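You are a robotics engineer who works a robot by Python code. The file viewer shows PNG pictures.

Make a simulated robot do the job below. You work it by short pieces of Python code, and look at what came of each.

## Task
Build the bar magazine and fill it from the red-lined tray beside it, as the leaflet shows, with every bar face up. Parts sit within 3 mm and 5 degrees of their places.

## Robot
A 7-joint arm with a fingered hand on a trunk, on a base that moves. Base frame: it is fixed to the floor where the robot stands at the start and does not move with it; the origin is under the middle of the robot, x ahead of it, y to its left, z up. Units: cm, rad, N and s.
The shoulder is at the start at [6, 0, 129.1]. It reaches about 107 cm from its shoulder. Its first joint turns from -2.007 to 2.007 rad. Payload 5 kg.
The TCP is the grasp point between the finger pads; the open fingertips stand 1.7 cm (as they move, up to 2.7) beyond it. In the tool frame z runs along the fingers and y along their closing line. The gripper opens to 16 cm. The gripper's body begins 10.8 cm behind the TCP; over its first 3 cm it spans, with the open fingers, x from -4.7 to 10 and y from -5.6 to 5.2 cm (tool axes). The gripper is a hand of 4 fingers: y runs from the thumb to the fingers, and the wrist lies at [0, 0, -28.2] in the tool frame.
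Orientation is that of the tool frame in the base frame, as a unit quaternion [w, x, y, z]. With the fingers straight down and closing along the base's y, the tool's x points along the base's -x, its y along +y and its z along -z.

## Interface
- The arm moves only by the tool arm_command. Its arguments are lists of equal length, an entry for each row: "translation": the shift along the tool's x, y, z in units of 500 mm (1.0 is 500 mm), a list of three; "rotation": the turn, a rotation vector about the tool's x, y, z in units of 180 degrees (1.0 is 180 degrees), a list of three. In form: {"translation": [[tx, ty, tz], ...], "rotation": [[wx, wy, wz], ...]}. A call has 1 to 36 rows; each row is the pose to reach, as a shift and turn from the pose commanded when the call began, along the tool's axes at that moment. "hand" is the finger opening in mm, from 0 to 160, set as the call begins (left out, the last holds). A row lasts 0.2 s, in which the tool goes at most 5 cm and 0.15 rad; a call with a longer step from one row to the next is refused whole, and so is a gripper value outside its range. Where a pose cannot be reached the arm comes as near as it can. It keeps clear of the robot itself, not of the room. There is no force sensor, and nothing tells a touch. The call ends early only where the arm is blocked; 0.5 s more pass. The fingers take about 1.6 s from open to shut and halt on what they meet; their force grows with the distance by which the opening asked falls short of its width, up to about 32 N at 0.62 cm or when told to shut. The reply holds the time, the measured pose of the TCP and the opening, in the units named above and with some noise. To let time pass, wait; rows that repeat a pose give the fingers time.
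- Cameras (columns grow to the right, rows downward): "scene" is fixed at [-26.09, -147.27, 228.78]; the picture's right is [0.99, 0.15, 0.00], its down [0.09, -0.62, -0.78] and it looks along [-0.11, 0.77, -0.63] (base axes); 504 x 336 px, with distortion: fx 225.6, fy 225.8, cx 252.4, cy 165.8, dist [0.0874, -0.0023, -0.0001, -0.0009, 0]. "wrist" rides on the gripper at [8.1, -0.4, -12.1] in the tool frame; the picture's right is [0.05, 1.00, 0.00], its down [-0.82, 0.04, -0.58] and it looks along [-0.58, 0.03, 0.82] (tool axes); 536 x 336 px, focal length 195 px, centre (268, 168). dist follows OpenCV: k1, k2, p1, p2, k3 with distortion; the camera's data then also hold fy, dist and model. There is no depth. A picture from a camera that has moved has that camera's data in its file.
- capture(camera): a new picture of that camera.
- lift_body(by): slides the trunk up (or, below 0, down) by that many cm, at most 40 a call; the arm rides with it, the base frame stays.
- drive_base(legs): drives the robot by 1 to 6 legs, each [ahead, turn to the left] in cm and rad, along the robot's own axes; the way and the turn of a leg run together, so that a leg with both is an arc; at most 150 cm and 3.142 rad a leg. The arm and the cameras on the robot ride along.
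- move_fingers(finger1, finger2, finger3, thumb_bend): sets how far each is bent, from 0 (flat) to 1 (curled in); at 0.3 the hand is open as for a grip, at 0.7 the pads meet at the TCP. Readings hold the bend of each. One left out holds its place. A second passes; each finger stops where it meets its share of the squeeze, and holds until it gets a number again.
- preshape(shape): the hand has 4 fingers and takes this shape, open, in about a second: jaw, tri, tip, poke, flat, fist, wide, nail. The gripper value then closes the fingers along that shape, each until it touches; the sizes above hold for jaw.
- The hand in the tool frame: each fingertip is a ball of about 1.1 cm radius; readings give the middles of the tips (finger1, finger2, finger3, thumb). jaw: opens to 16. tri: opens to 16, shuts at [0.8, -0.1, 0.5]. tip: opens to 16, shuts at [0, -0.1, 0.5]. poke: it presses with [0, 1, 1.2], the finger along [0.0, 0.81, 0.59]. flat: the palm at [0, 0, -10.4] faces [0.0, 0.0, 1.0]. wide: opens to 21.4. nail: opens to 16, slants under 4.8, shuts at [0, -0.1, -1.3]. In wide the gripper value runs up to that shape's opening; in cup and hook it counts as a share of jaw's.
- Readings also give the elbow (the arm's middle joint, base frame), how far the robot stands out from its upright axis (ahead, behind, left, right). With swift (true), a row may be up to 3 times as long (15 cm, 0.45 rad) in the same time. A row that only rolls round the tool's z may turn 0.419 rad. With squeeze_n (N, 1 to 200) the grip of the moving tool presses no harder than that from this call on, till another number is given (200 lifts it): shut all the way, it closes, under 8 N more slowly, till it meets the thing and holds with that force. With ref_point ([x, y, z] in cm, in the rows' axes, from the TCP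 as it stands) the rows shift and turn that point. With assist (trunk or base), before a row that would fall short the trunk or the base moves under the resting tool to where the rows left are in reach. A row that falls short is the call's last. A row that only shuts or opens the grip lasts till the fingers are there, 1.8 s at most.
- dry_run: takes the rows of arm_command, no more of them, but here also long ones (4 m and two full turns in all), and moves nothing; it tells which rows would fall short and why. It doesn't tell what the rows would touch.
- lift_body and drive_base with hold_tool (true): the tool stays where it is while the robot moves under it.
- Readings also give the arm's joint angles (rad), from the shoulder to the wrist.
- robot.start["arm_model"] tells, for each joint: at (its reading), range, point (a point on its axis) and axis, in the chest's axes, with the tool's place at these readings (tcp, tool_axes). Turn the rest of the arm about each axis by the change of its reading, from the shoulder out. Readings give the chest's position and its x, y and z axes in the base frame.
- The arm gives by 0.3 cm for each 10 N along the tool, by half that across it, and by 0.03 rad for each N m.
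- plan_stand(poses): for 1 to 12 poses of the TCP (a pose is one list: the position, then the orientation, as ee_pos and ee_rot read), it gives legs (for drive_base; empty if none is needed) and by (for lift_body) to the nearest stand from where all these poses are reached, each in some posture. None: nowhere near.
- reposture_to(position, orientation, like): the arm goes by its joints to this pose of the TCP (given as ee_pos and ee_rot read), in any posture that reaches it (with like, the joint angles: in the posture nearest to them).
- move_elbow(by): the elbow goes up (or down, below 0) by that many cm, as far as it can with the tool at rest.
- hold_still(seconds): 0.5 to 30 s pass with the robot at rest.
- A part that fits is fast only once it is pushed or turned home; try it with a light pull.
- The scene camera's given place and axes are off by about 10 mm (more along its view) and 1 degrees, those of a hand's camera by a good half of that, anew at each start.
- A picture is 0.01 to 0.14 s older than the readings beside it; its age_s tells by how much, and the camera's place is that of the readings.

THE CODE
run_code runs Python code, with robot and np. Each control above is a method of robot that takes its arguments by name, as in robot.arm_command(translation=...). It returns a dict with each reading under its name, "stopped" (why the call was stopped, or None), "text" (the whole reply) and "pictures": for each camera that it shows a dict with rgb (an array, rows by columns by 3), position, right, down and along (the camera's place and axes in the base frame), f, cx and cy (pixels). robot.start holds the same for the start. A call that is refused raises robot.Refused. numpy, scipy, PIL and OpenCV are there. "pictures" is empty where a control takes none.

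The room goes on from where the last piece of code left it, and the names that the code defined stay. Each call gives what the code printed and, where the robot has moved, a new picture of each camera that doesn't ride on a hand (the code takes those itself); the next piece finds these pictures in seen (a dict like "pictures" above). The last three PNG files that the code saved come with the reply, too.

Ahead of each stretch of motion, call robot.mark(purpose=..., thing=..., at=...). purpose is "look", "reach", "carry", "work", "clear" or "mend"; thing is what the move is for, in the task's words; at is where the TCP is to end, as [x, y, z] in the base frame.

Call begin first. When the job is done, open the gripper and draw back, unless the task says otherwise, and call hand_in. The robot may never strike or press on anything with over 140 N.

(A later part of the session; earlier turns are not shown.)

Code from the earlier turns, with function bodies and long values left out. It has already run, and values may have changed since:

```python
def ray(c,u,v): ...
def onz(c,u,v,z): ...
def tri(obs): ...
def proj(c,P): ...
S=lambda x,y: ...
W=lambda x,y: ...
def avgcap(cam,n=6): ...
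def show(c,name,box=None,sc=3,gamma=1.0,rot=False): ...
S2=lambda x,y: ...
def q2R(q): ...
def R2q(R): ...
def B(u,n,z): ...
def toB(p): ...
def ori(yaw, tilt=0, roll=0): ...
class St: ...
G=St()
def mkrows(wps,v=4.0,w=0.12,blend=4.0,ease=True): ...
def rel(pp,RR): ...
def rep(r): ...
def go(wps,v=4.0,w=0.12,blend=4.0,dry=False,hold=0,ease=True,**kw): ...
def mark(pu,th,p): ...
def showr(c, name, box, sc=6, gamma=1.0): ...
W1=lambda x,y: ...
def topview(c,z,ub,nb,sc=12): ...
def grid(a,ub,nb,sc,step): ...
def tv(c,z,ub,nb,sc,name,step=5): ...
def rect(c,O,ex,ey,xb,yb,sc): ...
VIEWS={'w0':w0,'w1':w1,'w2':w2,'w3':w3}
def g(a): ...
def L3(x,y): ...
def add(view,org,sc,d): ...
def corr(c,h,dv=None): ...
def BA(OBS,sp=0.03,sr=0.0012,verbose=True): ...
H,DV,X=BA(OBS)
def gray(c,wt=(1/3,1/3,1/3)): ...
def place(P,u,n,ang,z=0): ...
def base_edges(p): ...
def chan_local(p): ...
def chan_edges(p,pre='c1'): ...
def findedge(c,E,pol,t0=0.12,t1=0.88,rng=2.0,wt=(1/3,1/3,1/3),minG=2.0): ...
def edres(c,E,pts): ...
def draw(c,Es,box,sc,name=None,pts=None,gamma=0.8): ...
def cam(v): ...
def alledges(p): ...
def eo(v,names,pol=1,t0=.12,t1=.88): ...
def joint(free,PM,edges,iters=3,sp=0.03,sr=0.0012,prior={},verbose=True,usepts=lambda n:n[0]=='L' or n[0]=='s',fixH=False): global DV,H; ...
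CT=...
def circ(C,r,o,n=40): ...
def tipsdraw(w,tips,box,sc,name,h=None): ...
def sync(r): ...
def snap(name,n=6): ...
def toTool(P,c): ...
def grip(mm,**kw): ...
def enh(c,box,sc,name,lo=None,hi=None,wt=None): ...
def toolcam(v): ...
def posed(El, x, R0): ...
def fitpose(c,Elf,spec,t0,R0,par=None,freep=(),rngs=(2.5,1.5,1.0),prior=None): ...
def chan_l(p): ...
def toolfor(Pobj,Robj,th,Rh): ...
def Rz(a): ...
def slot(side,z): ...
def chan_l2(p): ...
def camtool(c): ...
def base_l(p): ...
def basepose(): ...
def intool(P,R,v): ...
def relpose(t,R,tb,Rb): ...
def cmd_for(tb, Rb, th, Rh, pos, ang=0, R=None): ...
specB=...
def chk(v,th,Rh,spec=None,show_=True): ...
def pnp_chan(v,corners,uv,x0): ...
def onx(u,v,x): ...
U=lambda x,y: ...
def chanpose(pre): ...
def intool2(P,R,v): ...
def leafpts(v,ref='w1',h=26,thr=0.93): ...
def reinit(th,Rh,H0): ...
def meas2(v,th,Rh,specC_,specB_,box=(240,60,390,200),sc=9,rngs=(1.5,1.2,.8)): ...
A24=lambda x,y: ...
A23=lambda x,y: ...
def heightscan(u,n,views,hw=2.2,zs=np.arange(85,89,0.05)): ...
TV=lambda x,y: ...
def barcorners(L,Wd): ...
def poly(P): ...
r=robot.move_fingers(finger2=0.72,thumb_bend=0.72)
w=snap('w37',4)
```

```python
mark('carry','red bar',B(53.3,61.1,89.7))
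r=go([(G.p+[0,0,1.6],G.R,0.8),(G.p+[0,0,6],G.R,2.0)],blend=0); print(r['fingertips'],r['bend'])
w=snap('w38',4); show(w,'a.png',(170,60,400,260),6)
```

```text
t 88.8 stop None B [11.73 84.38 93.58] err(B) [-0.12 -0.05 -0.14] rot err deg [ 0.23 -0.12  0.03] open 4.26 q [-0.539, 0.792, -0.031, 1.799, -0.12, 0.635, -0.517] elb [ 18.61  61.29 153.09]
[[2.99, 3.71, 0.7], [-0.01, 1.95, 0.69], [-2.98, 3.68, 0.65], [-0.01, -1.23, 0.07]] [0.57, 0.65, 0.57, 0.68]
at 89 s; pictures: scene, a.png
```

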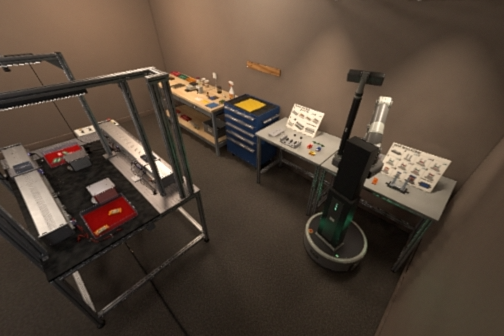

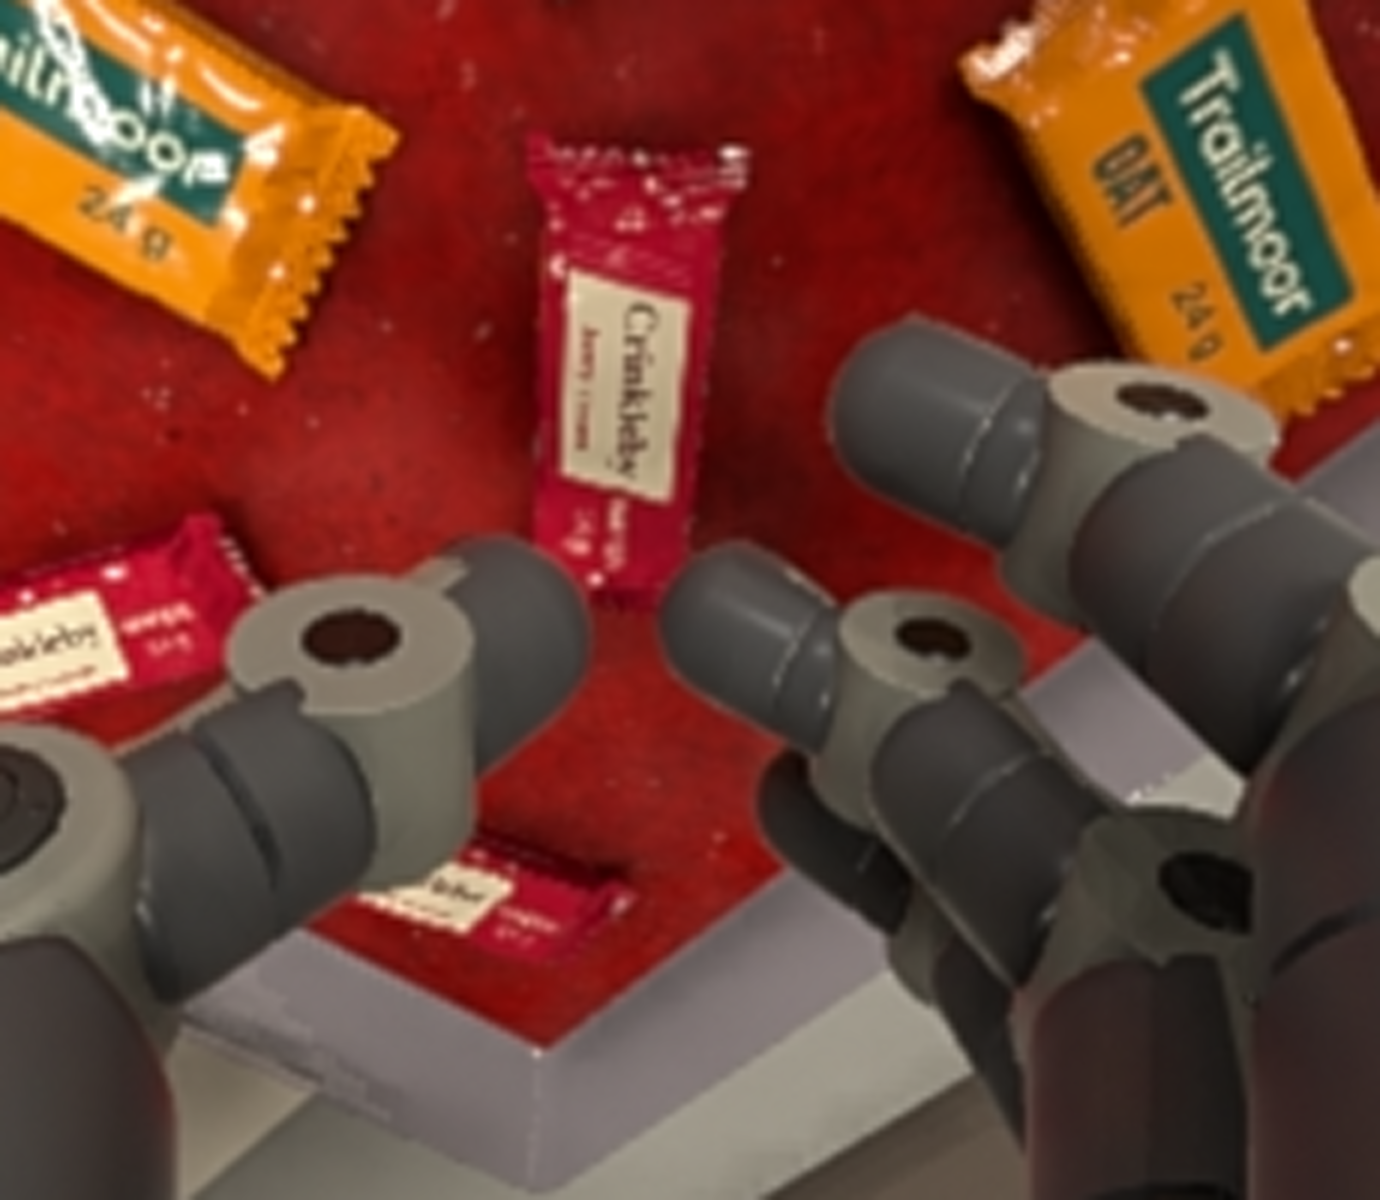

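```python
def barfrom(v,pts,z,org=(170,60),sc=6):
    P=np.array([toB(onz(cam(v),org[0]+x/sc,org[1]+y/sc,z)) for x,y in pts]); return P
P=barfrom('w38',[(528,133),(752,146)],86.35); print(P,np.linalg.norm(P[1]-P[0]))
P2=barfrom('w37',[(480,245),(790,257),(716,832),(492,825)],86.35); print(P2,P2.mean(0))
d=(P2[2]+P2[3]-P2[0]-P2[1])/2; ba=np.degrees(np.arctan2(d[1],d[0])); print(ba,np.linalg.norm(d))
bu,bn=(P2.mean(0)+(P.mean(0)-P2[:2].mean(0)))[:2]; print(bu,bn)
Pg=place([0,0,0],bu,bn,ba,87.55); Rg=ori(ba)
mark('mend','red bar',Pg)
r=go([(Pg,Rg)],v=1.3,hand=46); print(r['fingertips'],r['bend'])
w=snap('w39',4); show(w,'a.png',(170,60,400,260),5)
```

```text
[[ 8.81 80.93 86.35]
 [ 6.78 83.74 86.35]] 3.4619423585248117
[[ 9.   80.77 86.35]
 [ 6.9  83.56 86.35]
 [14.01 89.01 86.35]
 [16.1  86.18 86.35]] [11.5  84.88 86.35]
37.41402569490711 8.94660051853718
11.3502232226846 85.05244535851321
t 90.5 stop None B [11.36 84.93 87.37] err(B) [ 0.01 -0.12 -0.18] rot err deg [0.12 0.23 0.21] open 4.54 q [-0.527, 0.932, -0.014, 1.735, -0.108, 0.548, -0.51] elb [ 17.9   64.5  148.62]
[[2.94, 3.29, 0.71], [-0.1, 3.32, 0.66], [-3.02, 3.21, 0.69], [0.07, -3.53, 0.43]] [0.59, 0.58, 0.59, 0.58]
at 90 s; pictures: scene, a.png
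```

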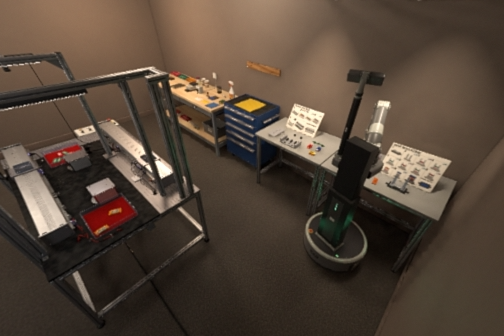

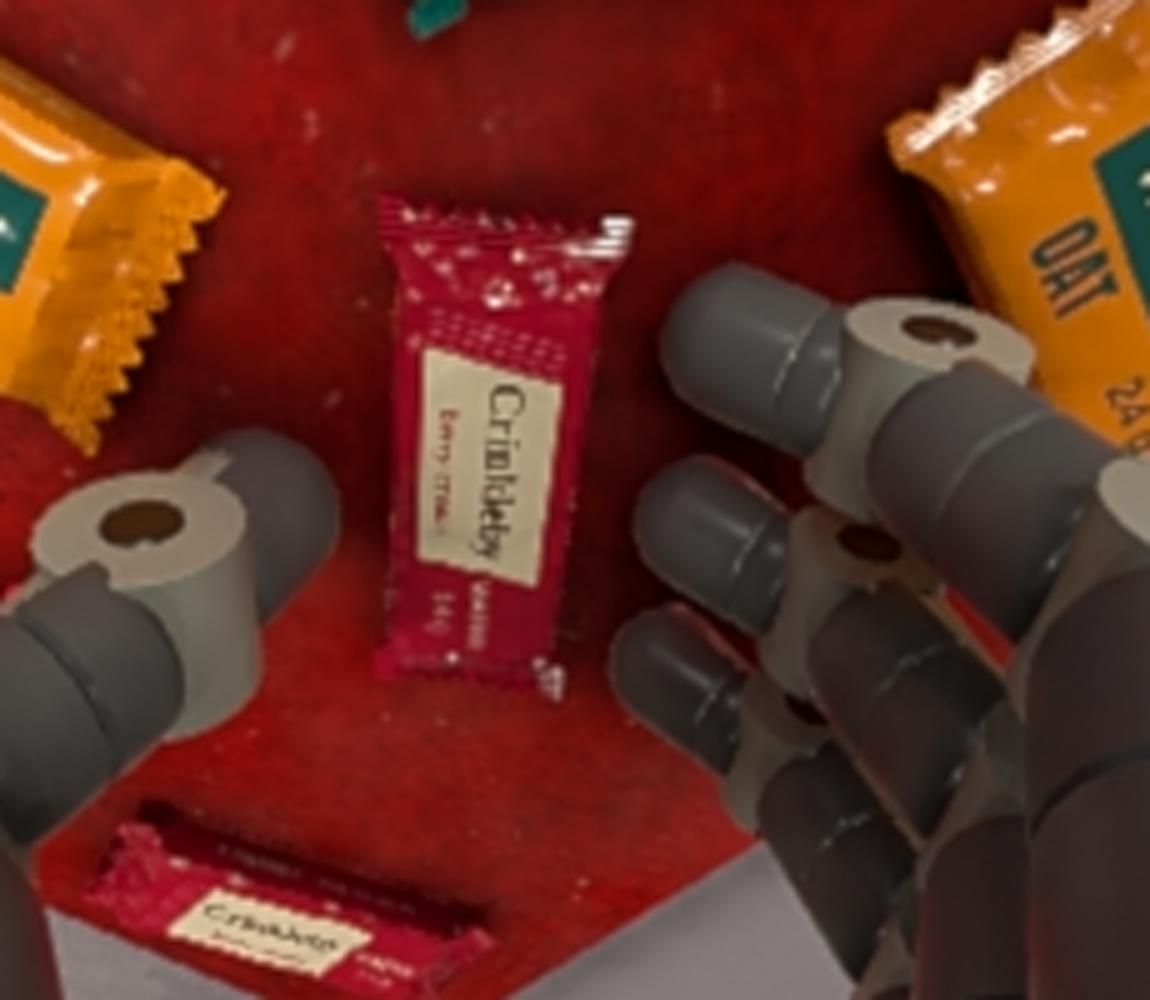

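```python
r=grip(0,squeeze_n=10)
w=snap('w40',4); show(w,'a.png',(170,60,400,260),5)
```

```text
t 91.6 stop None B [11.45 84.94 87.64] err(B) [ 0.1  -0.11  0.09] rot err deg [-0.16  0.02  0.09] open 2.13 q [-0.529, 0.932, -0.017, 1.731, -0.11, 0.557, -0.51] elb [ 17.59  64.5  148.78]
[[2.97, 2.12, 0.65], [0.0, 2.09, 0.75], [-2.99, 2.03, 0.7], [0.02, -2.82, 0.5]] [0.65, 0.65, 0.65, 0.63]
at 92 s; pictures: scene, a.png
```

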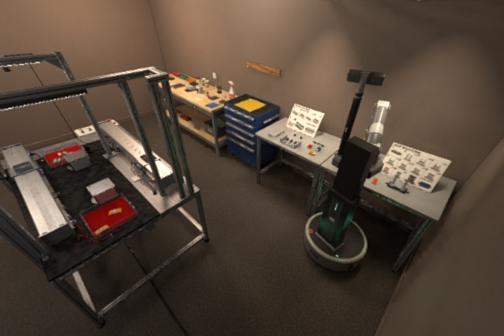

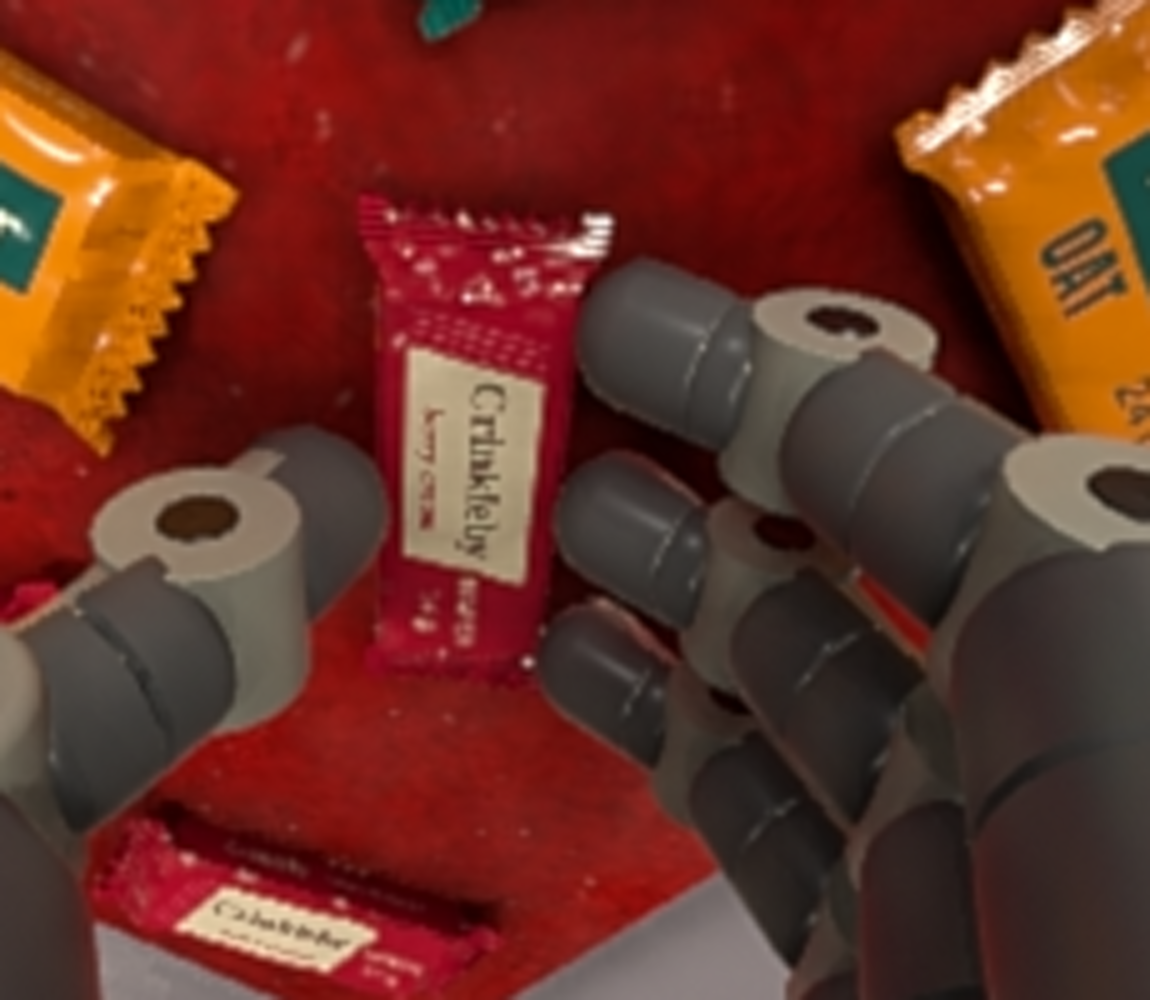

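```python
mark('carry','red bar',B(53.3,61.1,89.7))
r=go([(G.p+[0,0,0.4],G.R,0.15),(G.p+[0,0,2.0],G.R,0.6)],blend=0,ease=False); print(r['fingertips'],r['bend'])
w=snap('w41',4); show(w,'a.png',(170,60,400,260),5)
```

```text
t 93.3 stop None B [11.38 85.15 89.48] err(B) [ 0.03  0.09 -0.07] rot err deg [0.12 0.23 0.21] open 2.27 q [-0.527, 0.888, -0.016, 1.747, -0.119, 0.581, -0.517] elb [ 17.61  63.5  150.21]
[[3.06, 2.0, 0.74], [-0.06, 1.97, 0.52], [-2.99, 2.03, 0.7], [-0.02, -2.59, 0.48]] [0.65, 0.65, 0.65, 0.63]
at 93 s; pictures: scene, a.png
```

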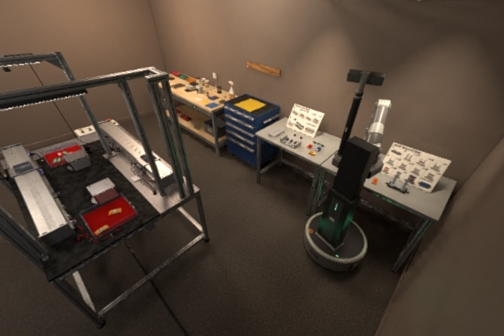

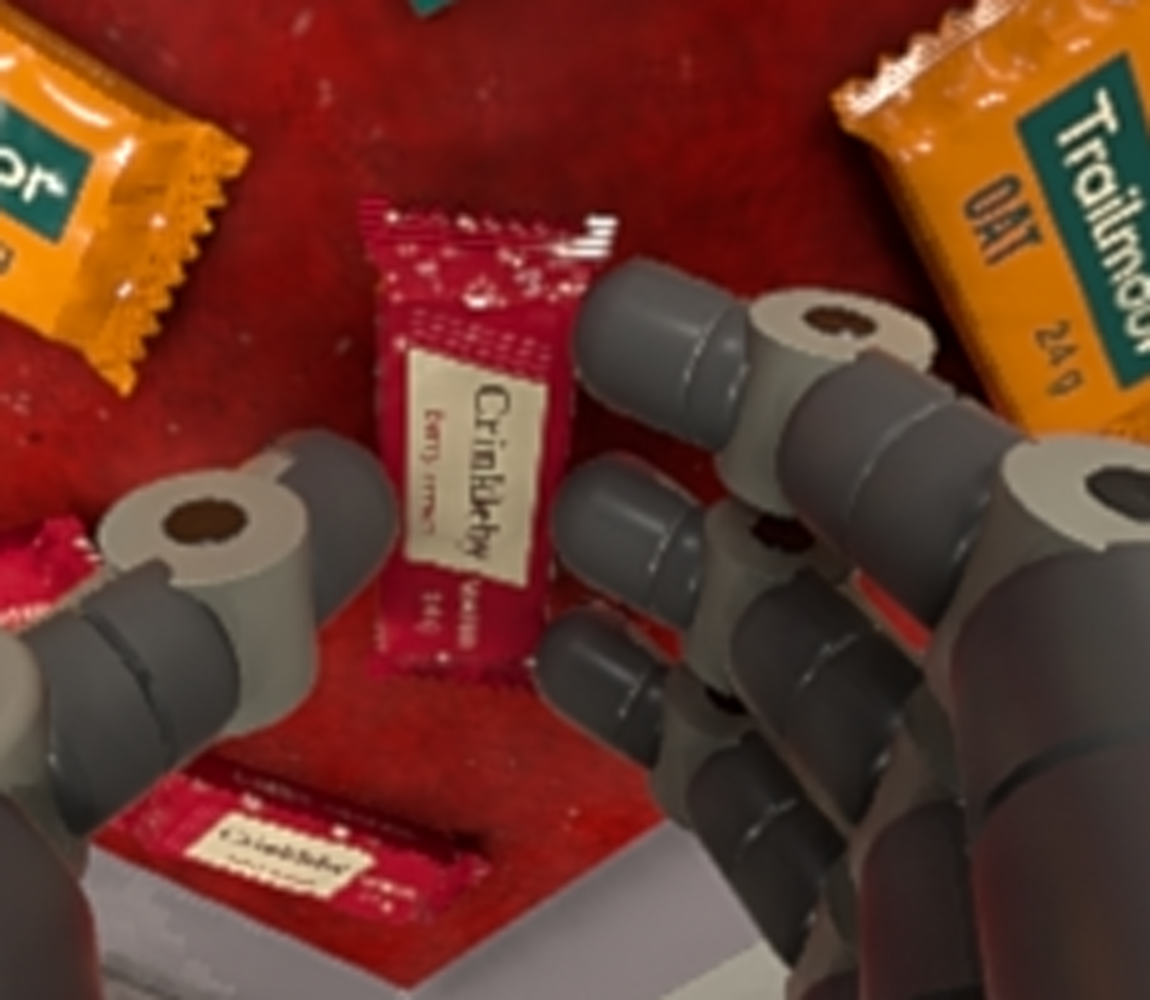

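```python
r=robot.move_fingers(finger1=0.53,finger3=0.53); rep(r); print(r['fingertips'],r['bend'])
w=snap('w42',4); show(w,'a.png',(170,60,400,260),5)
```

```text
t 94.5 stop None B [11.37 85.16 89.48] err(B) [ 0.02  0.1  -0.07] rot err deg [0.12 0.23 0.21] open 4.35 q [-0.527, 0.89, -0.016, 1.747, -0.119, 0.583, -0.517] elb [ 17.61  63.5  150.21]
[[2.96, 3.31, 0.8], [-0.01, 1.32, 0.45], [-3.01, 3.12, 0.74], [-0.02, -1.88, 0.22]] [0.59, 0.7, 0.59, 0.66]
at 94 s; pictures: scene, a.png
```

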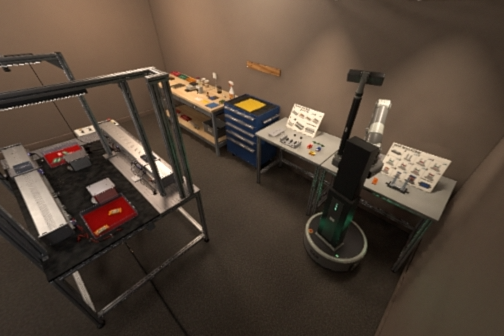

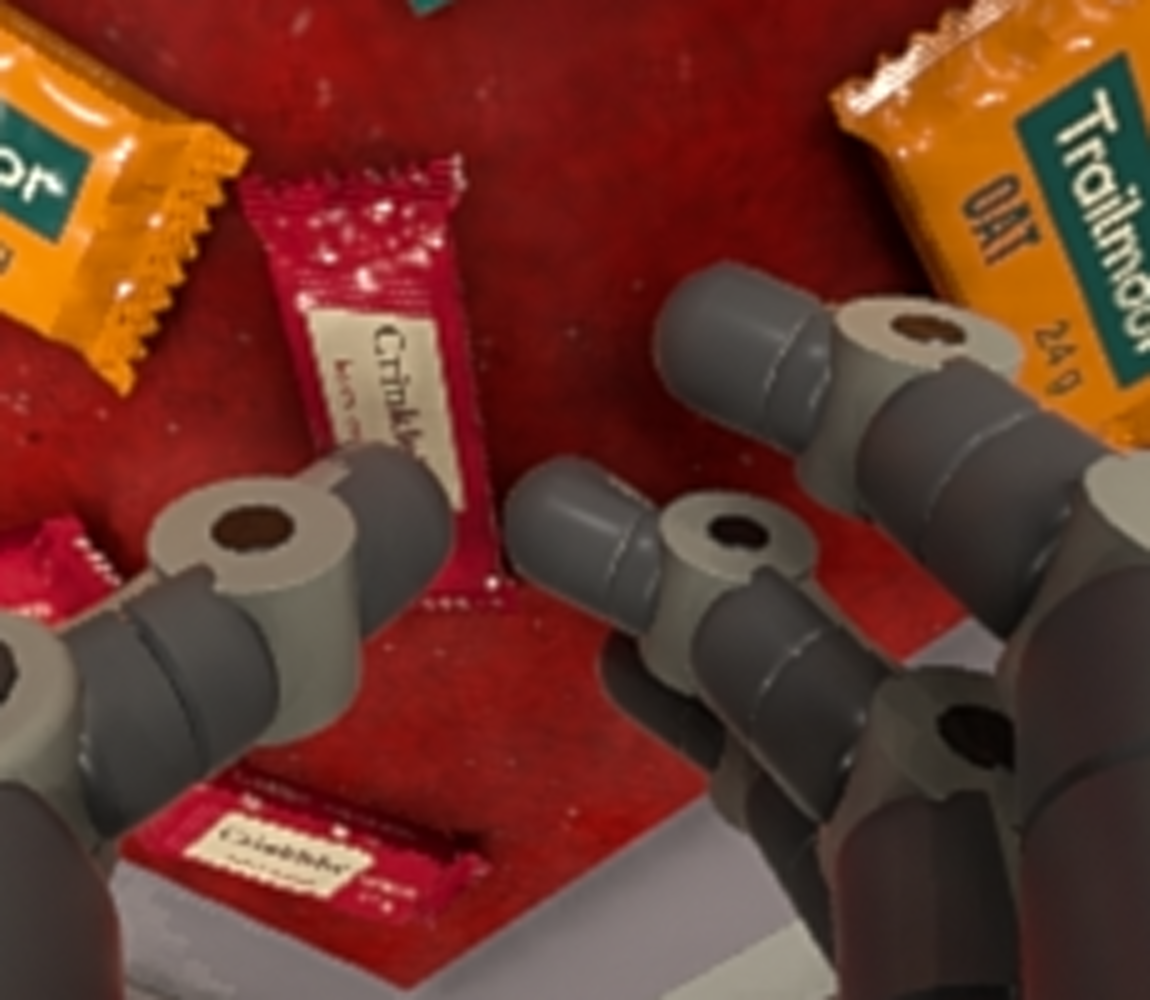

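```python
mark('mend','red bar',G.p+[0,0,4])
r=go([(G.p+[0,0,4],G.R)],v=2)
r=robot.preshape(shape='nail'); rep(r); print(r['fingertips'],r['bend'])
w=snap('w43',8)
r=grip(40)
w=snap('w44',8); show(w,'b.png',None,3,0.8); print(r['text'])
tv(cam('w43'),86.35,(-3,29),(68,98),40,'a.png',2);
```

```text
t 95.4 stop None B [11.3  84.83 93.38] err(B) [-0.05 -0.22 -0.17] rot err deg [0.12 0.23 0.21] open 5.25 q [-0.555, 0.81, -0.045, 1.777, -0.098, 0.642, -0.557] elb [ 17.76  61.48 152.88]
t 96.3 stop None B [11.28 84.84 93.36] err(B) [-0.07 -0.21 -0.19] rot err deg [0.12 0.23 0.21] open 15.93 q [-0.555, 0.812, -0.045, 1.775, -0.099, 0.642, -0.557] elb [ 17.76  61.48 152.88]
[[2.96, 11.7, -0.8], [0.08, 8.74, 0.76], [-3.07, 11.92, -1.08], [0.04, -8.76, 0.65]] [0.07, 0.32, 0.06, 0.31]
t 99.6 stop None B [11.28 84.84 93.36] err(B) [-0.07 -0.21 -0.19] rot err deg [0.12 0.23 0.21] open 4.01 q [-0.555, 0.812, -0.045, 1.775, -0.099, 0.644, -0.557] elb [ 17.76  61.48 152.88]
[[3.04, 12.47, -1.54], [-0.01, 3.0, -1.21], [-3.01, 12.14, -1.18], [0.05, -3.37, -1.46]] [0.01, 0.65, 0.03, 0.5]
t: 99.6
ee_pos: [58.01, 62.93, 93.36]
ee_rot: [-0.001, -0.022, 1.0, 0.002]
opening: 4.01
shape: nail
bend: [0.01, 0.65, 0.03, 0.5]
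fingertips: [[3.04, 12.47, -1.54], [-0.01, 3.0, -1.21], [-3.01, 12.14, -1.18], [0.05, -3.37, -1.46]]
joint angles: [-0.555, 0.812, -0.045, 1.775, -0.099, 0.644, -0.557]
elbow: [49.88, 40.09, 152.88]
joints allow a turn about the tool's z of: [4.712, -3.142]
trunk travel left (down, up): [-89.9, 9.1]
robot x, y, heading: [37.77, 6.3, 0.754]
stands out: [65.7, 30.2, 40.7, 34.5]
chest position: [37.52, 6.33, 129.0]
chest axes: [[0.7283, 0.6852, -0.0001], [-0.6852, 0.7283, -0.0002], [-0.0001, 0.0002, 1.0]]
at 100 s; pictures: scene, b.png, a.png
```

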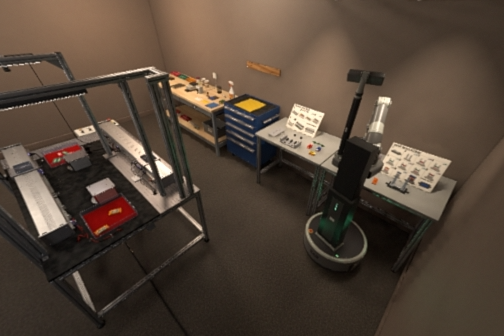

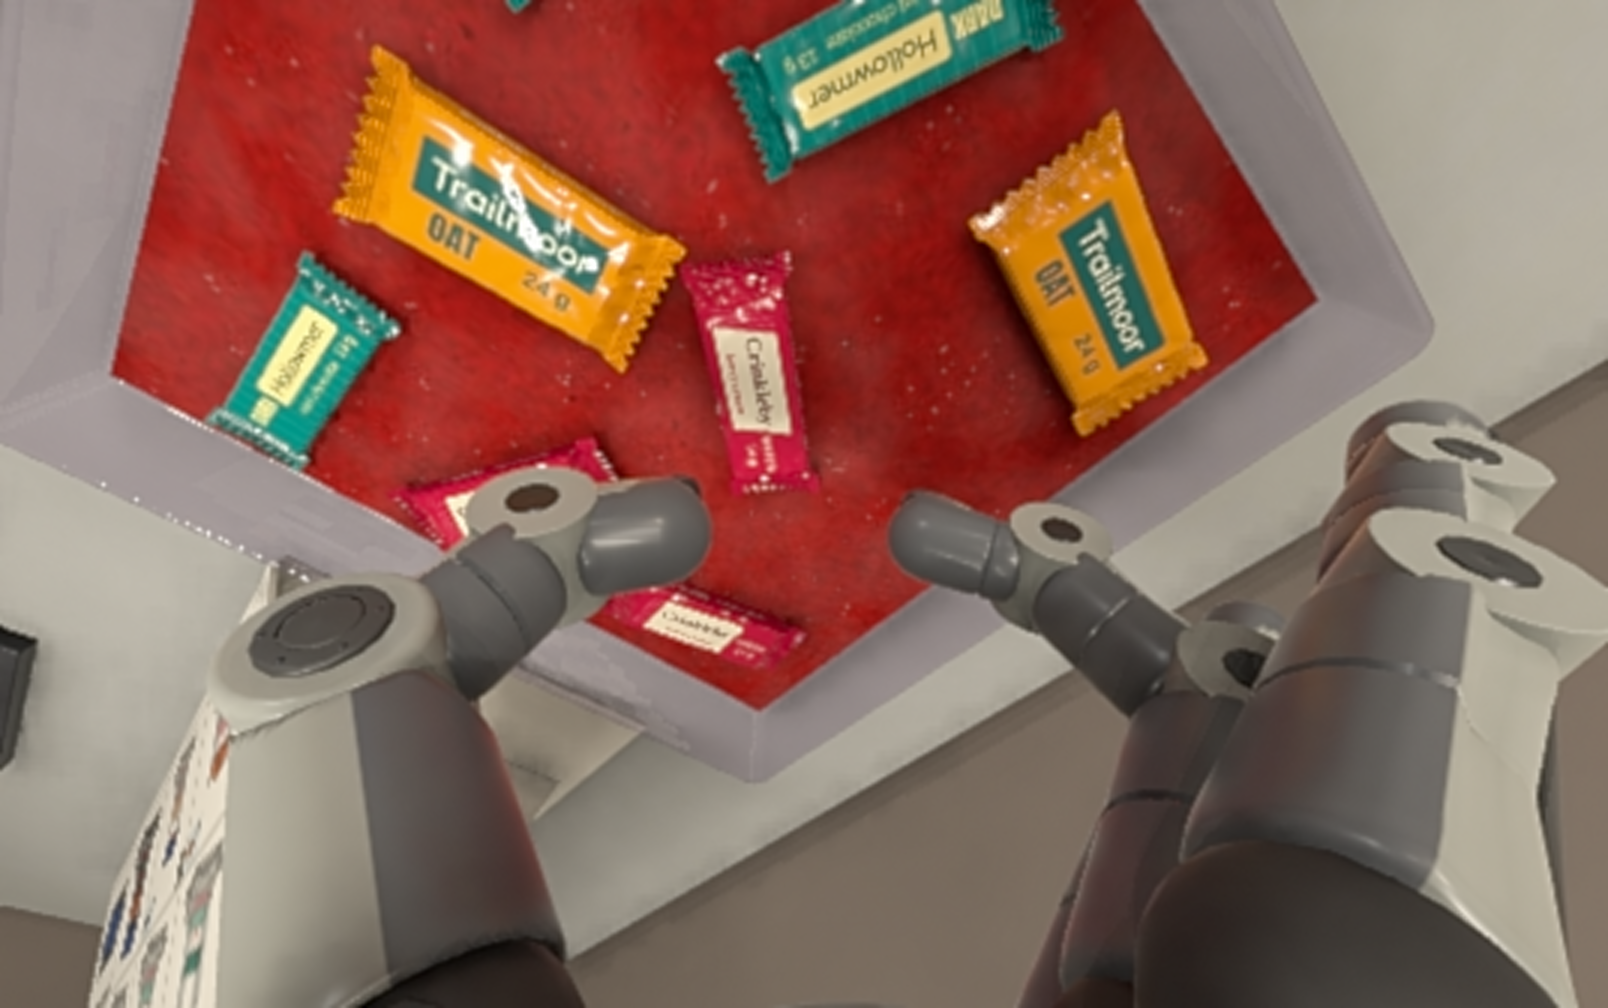

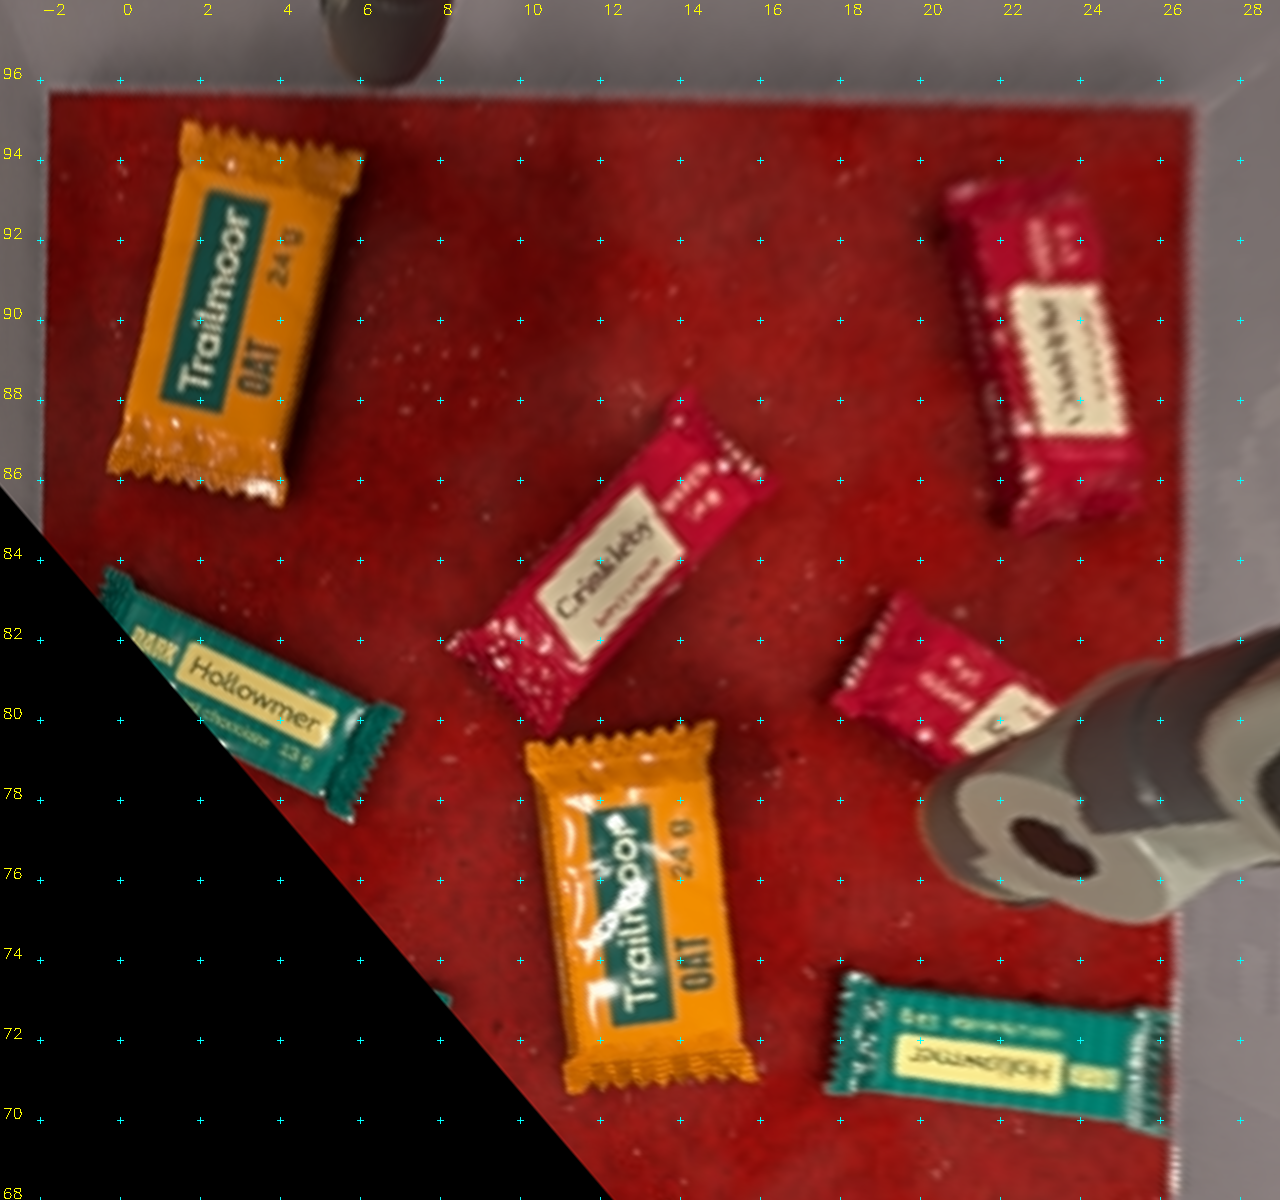

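```python
ct=corr(CT,H)
for nm,x,pts_ in [('th dist',1.15,[(532,496),(466,503),(598,492)]),('th mid',1.35,[(322,630),(215,690),(440,600)]),('f2 dist',0.97,[(1060,529),(1010,522),(1112,540)]),('f2 mid',1.05,[(1245,664)]),
   ('f1 dist',3.97,[(1468,451),(1555,485)]),('f1 mid',4.05,[(1490,561)]),('nail th',0.5,[(700,487),(690,477)]),('nail th0',0,[(700,487),(690,477)]),('nail f',0.4,[(910,495),(920,490)]),('nail f0',0,[(910,495),(920,490)])]:
    print(nm,[onx(p[0]/3,p[1]/3,x) for p in pts_])
for nm,u,n,vs in [('O2',2.6,90.5,['w34','w23','w44','w25']),('O1',12.9,75,['w24','w23','w44']),('Gc',3.3,80.4,['w44','w23','w24'])]:
    print(nm,*heightscan(u,n,vs))
tipsdraw(VIEWS['w44'],[[0,3.0,-1.21],[0,-3.37,-1.46]],(140,135,390,225),7,'a.png');
```

```text
th dist [array([ 1.15, -5.73, -1.79]), array([ 1.15, -6.94, -2.13]), array([ 1.15, -4.42, -1.55])]
th mid [array([ 1.35, -7.36, -5.79]), array([ 1.35, -8.05, -6.91]), array([ 1.35, -5.95, -5.08])]
f2 dist [array([ 0.97,  5.56, -1.97]), array([ 0.97,  4.52, -1.79]), array([ 0.97,  6.57, -2.29])]
f2 mid [array([ 1.05,  7.33, -5.61])]
f1 dist [array([ 3.97, 11.27, -3.29]), array([ 3.97, 11.71, -4.31])]
f1 mid [array([ 4.05,  8.49, -6.41])]
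nail th [array([ 0.5 , -2.46, -0.23]), array([ 0.5 , -2.76,  0.19])]
nail th0 [array([ 0.  , -2.58,  0.5 ]), array([ 0.  , -2.91,  0.95])]
nail f [array([ 0.4 ,  2.68, -0.06]), array([0.4 , 2.97, 0.19])]
nail f0 [array([0.  , 2.83, 0.54]), array([0.  , 3.13, 0.79])]
O2 [87.5  86.75 87.35] [0.9 1.  0.9] [ 2.76 90.18 87.35]
O1 [87.35 87.1 ] [0.91 0.7 ] [12.84 74.58 87.22]
Gc [86.6  86.25] [0.92 0.92] [ 3.31 80.39 86.42]
at 100 s; pictures: a.png
```

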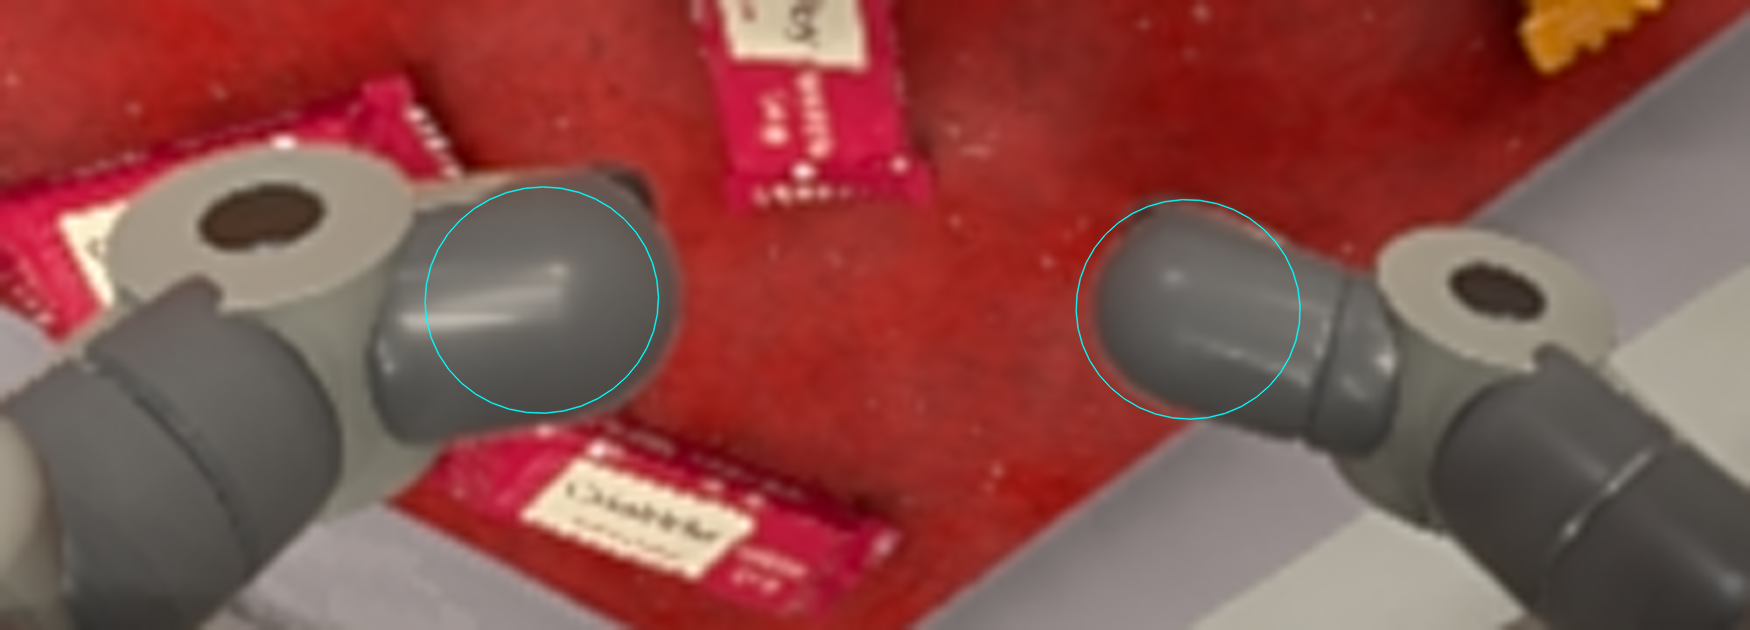

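```python
Pc=np.array([[8.1,81.85],[10.6,79.6],[16.5,85.9],[14.2,88.35]]); bu,bn=Pc.mean(0); d=(Pc[2]+Pc[3]-Pc[0]-Pc[1])/2; ba=np.degrees(np.arctan2(d[1],d[0])); print(bu,bn,ba,np.linalg.norm(d))
Rg=ori(ba+1,0,5); print(toB(Rg.apply([0,1,0])))
Pg=place([0,0.15,0],bu,bn,ba,85.9)
mark('mend','red bar',Pg)
r=go([(Pg+[0,0,3],Rg),(Pg,Rg,0.8)],v=2.0,blend=1.5,squeeze_n=6); print(r['fingertips'],r['bend'])
w=snap('w45',6); print(toB(camtool(w)[0])); show(w,'a.png',(120,60,420,260),5)
```

```text
12.350000000000001 83.925 46.84761026599462 8.77268487978453
[-0.74  0.67  0.09]
t 101.6 stop None B [11.99 84.07 85.76] err(B) [-0.25  0.04 -0.14] rot err deg [ 0.05  0.23 -0.1 ] open 4.01 q [-0.436, 0.932, 0.058, 1.826, -0.077, 0.358, -0.67] elb [ 20.49  65.15 149.06]
[[3.04, 12.47, -1.54], [0.04, 3.11, -1.21], [-2.95, 12.45, -1.5], [0.0, -3.32, -1.37]] [0.01, 0.64, 0.01, 0.5]
[12.27 84.13 85.93]
at 102 s; pictures: scene, a.png
```

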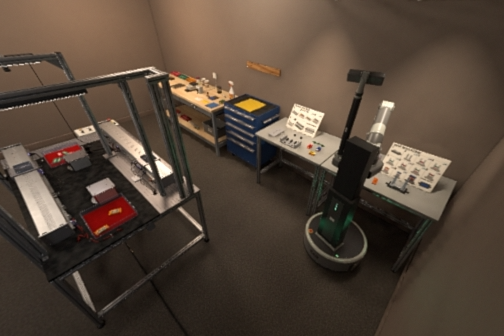

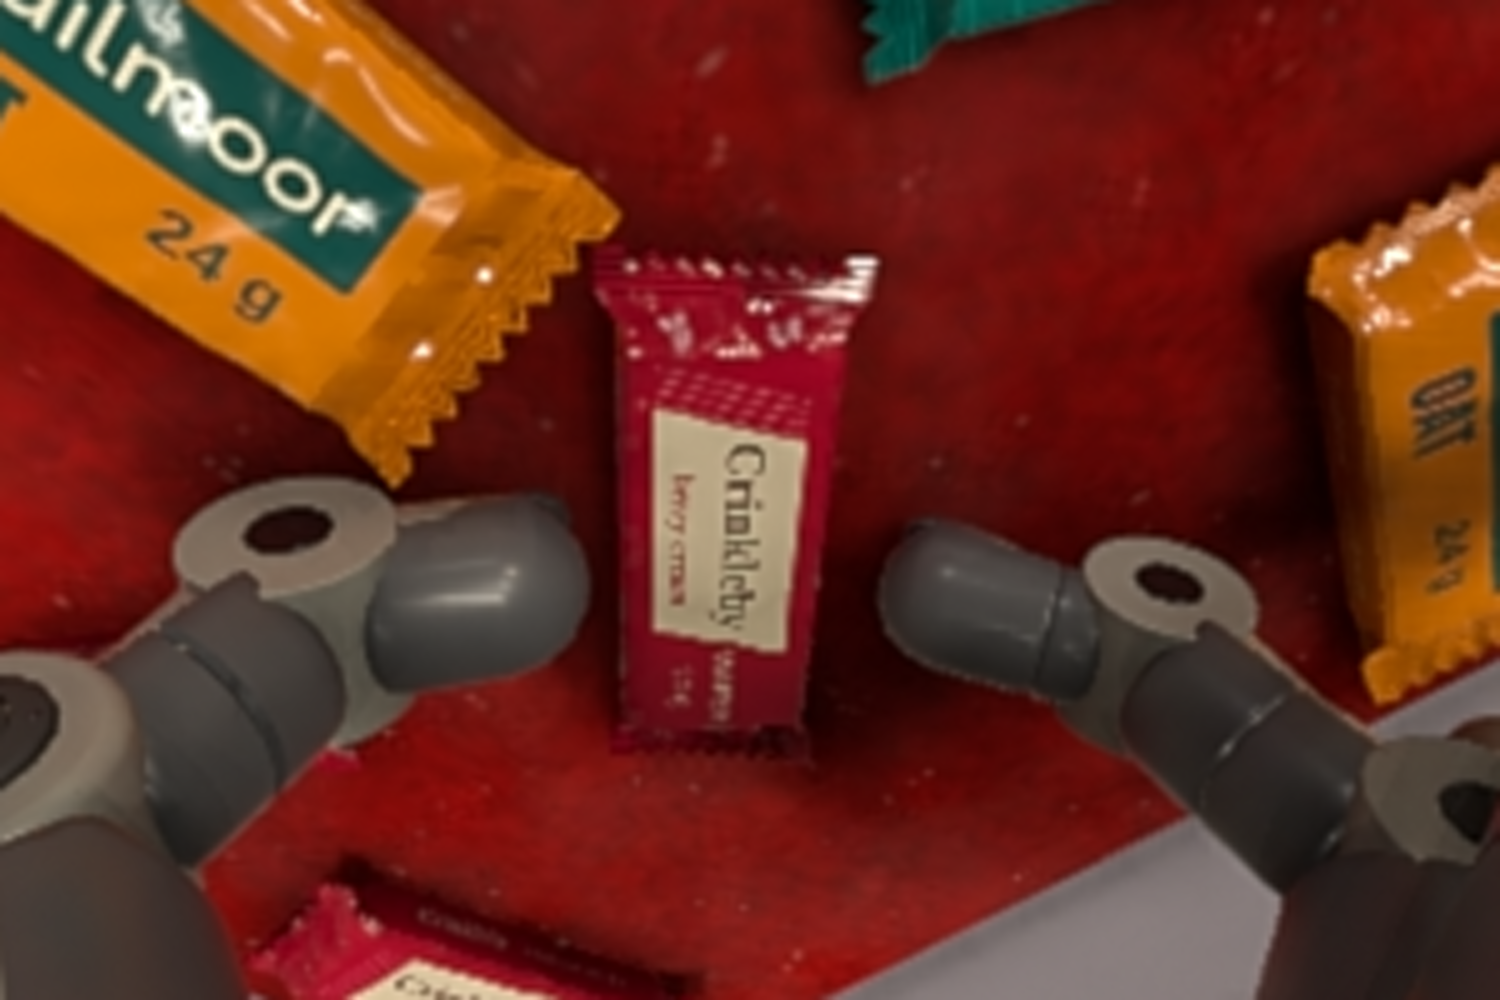

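View /tmp

```text
4.0K	/tmp
```

```python
print(specB)
show(VIEWS['w45'],'a.png',None,2,0.8)
```

```text
[('roLF', 1, (0.3333333333333333, 0.3333333333333333, 0.3333333333333333), 0.1, 0.7), ('roLB', 1, (0.3333333333333333, 0.3333333333333333, 0.3333333333333333), 0.55, 0.8), ('reLF', 1, (0.3333333333333333, 0.3333333333333333, 0.3333333333333333), 0.4, 0.8), ('pB', 1, (0.3333333333333333, 0.3333333333333333, 0.3333333333333333), 0.6, 0.9), ('pF', 1, (0.3333333333333333, 0.3333333333333333, 0.3333333333333333), 0.7, 0.9), ('reRB', 1, (0.3333333333333333, 0.3333333333333333, 0.3333333333333333)), ('riRB', 1, (0.3333333333333333, 0.3333333333333333, 0.3333333333333333), 0.1, 0.6), ('roRB', 1, (0.3333333333333333, 0.3333333333333333, 0.3333333333333333), 0.1, 0.6), ('riR', 1, (0.3333333333333333, 0.3333333333333333, 0.3333333333333333), 0.2, 0.8), ('roR', 1, (0.3333333333333333, 0.3333333333333333, 0.3333333333333333), 0.15, 0.85), ('roL', 1, (0.3333333333333333, 0.3333333333333333, 0.3333333333333333))]
at 102 s; pictures: a.png
```

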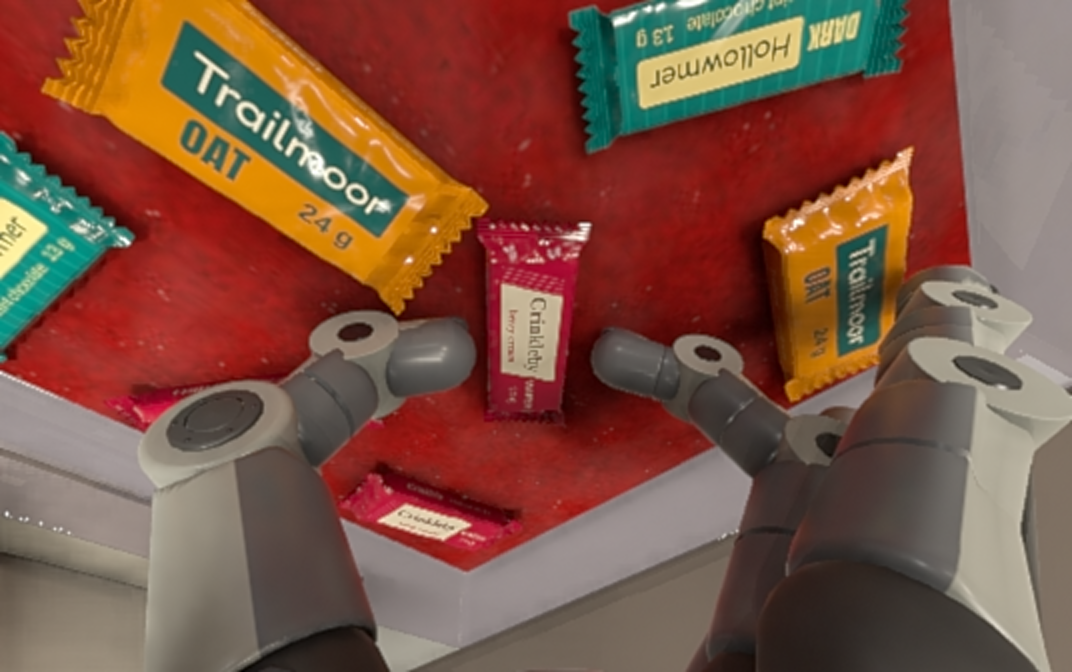

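```python
p=G.p+[0,0,-0.35]
mark('reach','red bar',p)
r=go([(p,G.R)],v=0.4,ease=False); print(r['fingertips'],r['bend'])
c=snap('w46'); show(c,'a.png',(170,70,400,260),4,0.8)
```

```text
t 102.2 stop None B [12.17 84.22 85.72] err(B) [-0.08  0.19  0.17] rot err deg [-0.13 -0.09 -0.1 ] open 4.08 q [-0.438, 0.939, 0.054, 1.82, -0.079, 0.361, -0.668] elb [ 20.16  65.61 148.43]
[[3.04, 12.47, -1.54], [0.04, 3.11, -1.21], [-2.95, 12.45, -1.5], [0.0, -3.32, -1.37]] [0.01, 0.64, 0.01, 0.5]
at 102 s; pictures: scene, a.png
```

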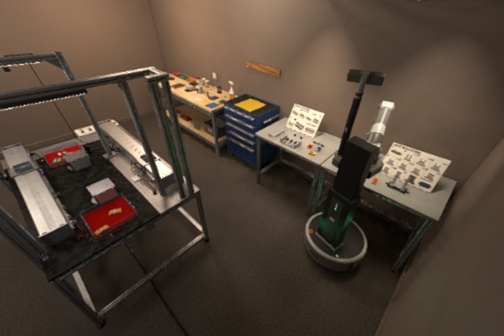

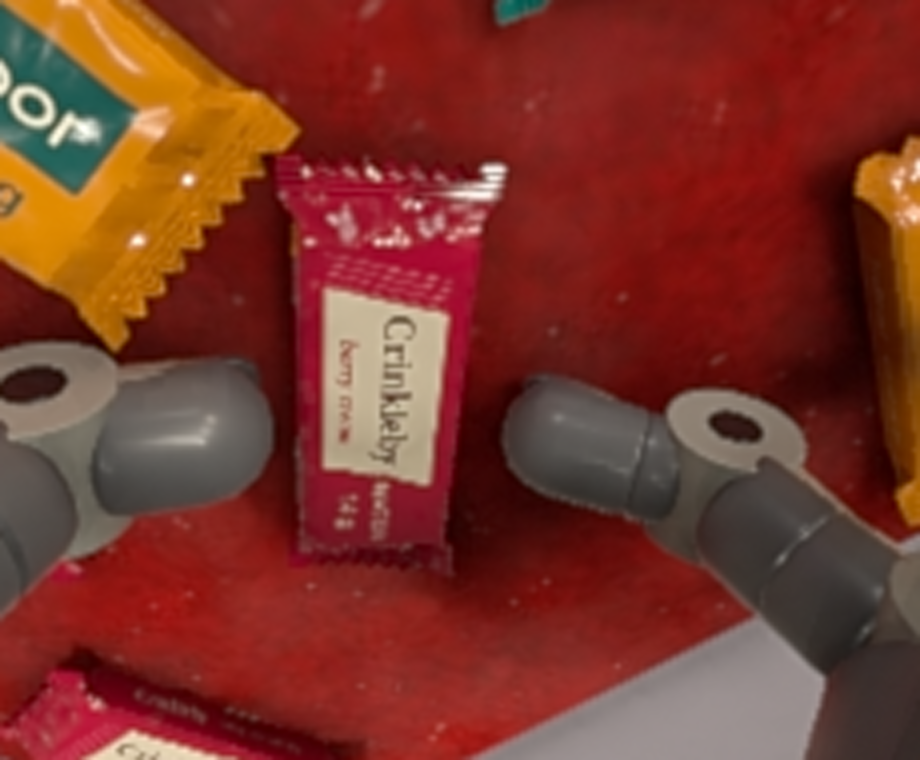

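```python
p=G.p+[0,0,0.22]
r=go([(p,G.R)],v=0.4,ease=False,hold=7,hand=0,squeeze_n=5); print(r['fingertips'],r['bend'])
c=snap('w47'); show(c,'a.png',(170,70,400,260),4,0.8); show(c,'b.png',None,2,0.8)
```

```text
t 104.3 stop None B [11.86 84.39 86.02] err(B) [-0.38  0.36  0.25] rot err deg [ 0.82  0.91 -0.22] open 2.14 q [-0.422, 0.927, 0.07, 1.838, -0.072, 0.333, -0.672] elb [ 20.73  64.85 149.08]
[[3.01, 11.29, -0.57], [-0.04, 2.03, -1.26], [-2.97, 11.03, -0.3], [0.03, -2.55, -1.43]] [0.12, 0.71, 0.15, 0.54]
at 104 s; pictures: scene, a.png, b.png
```

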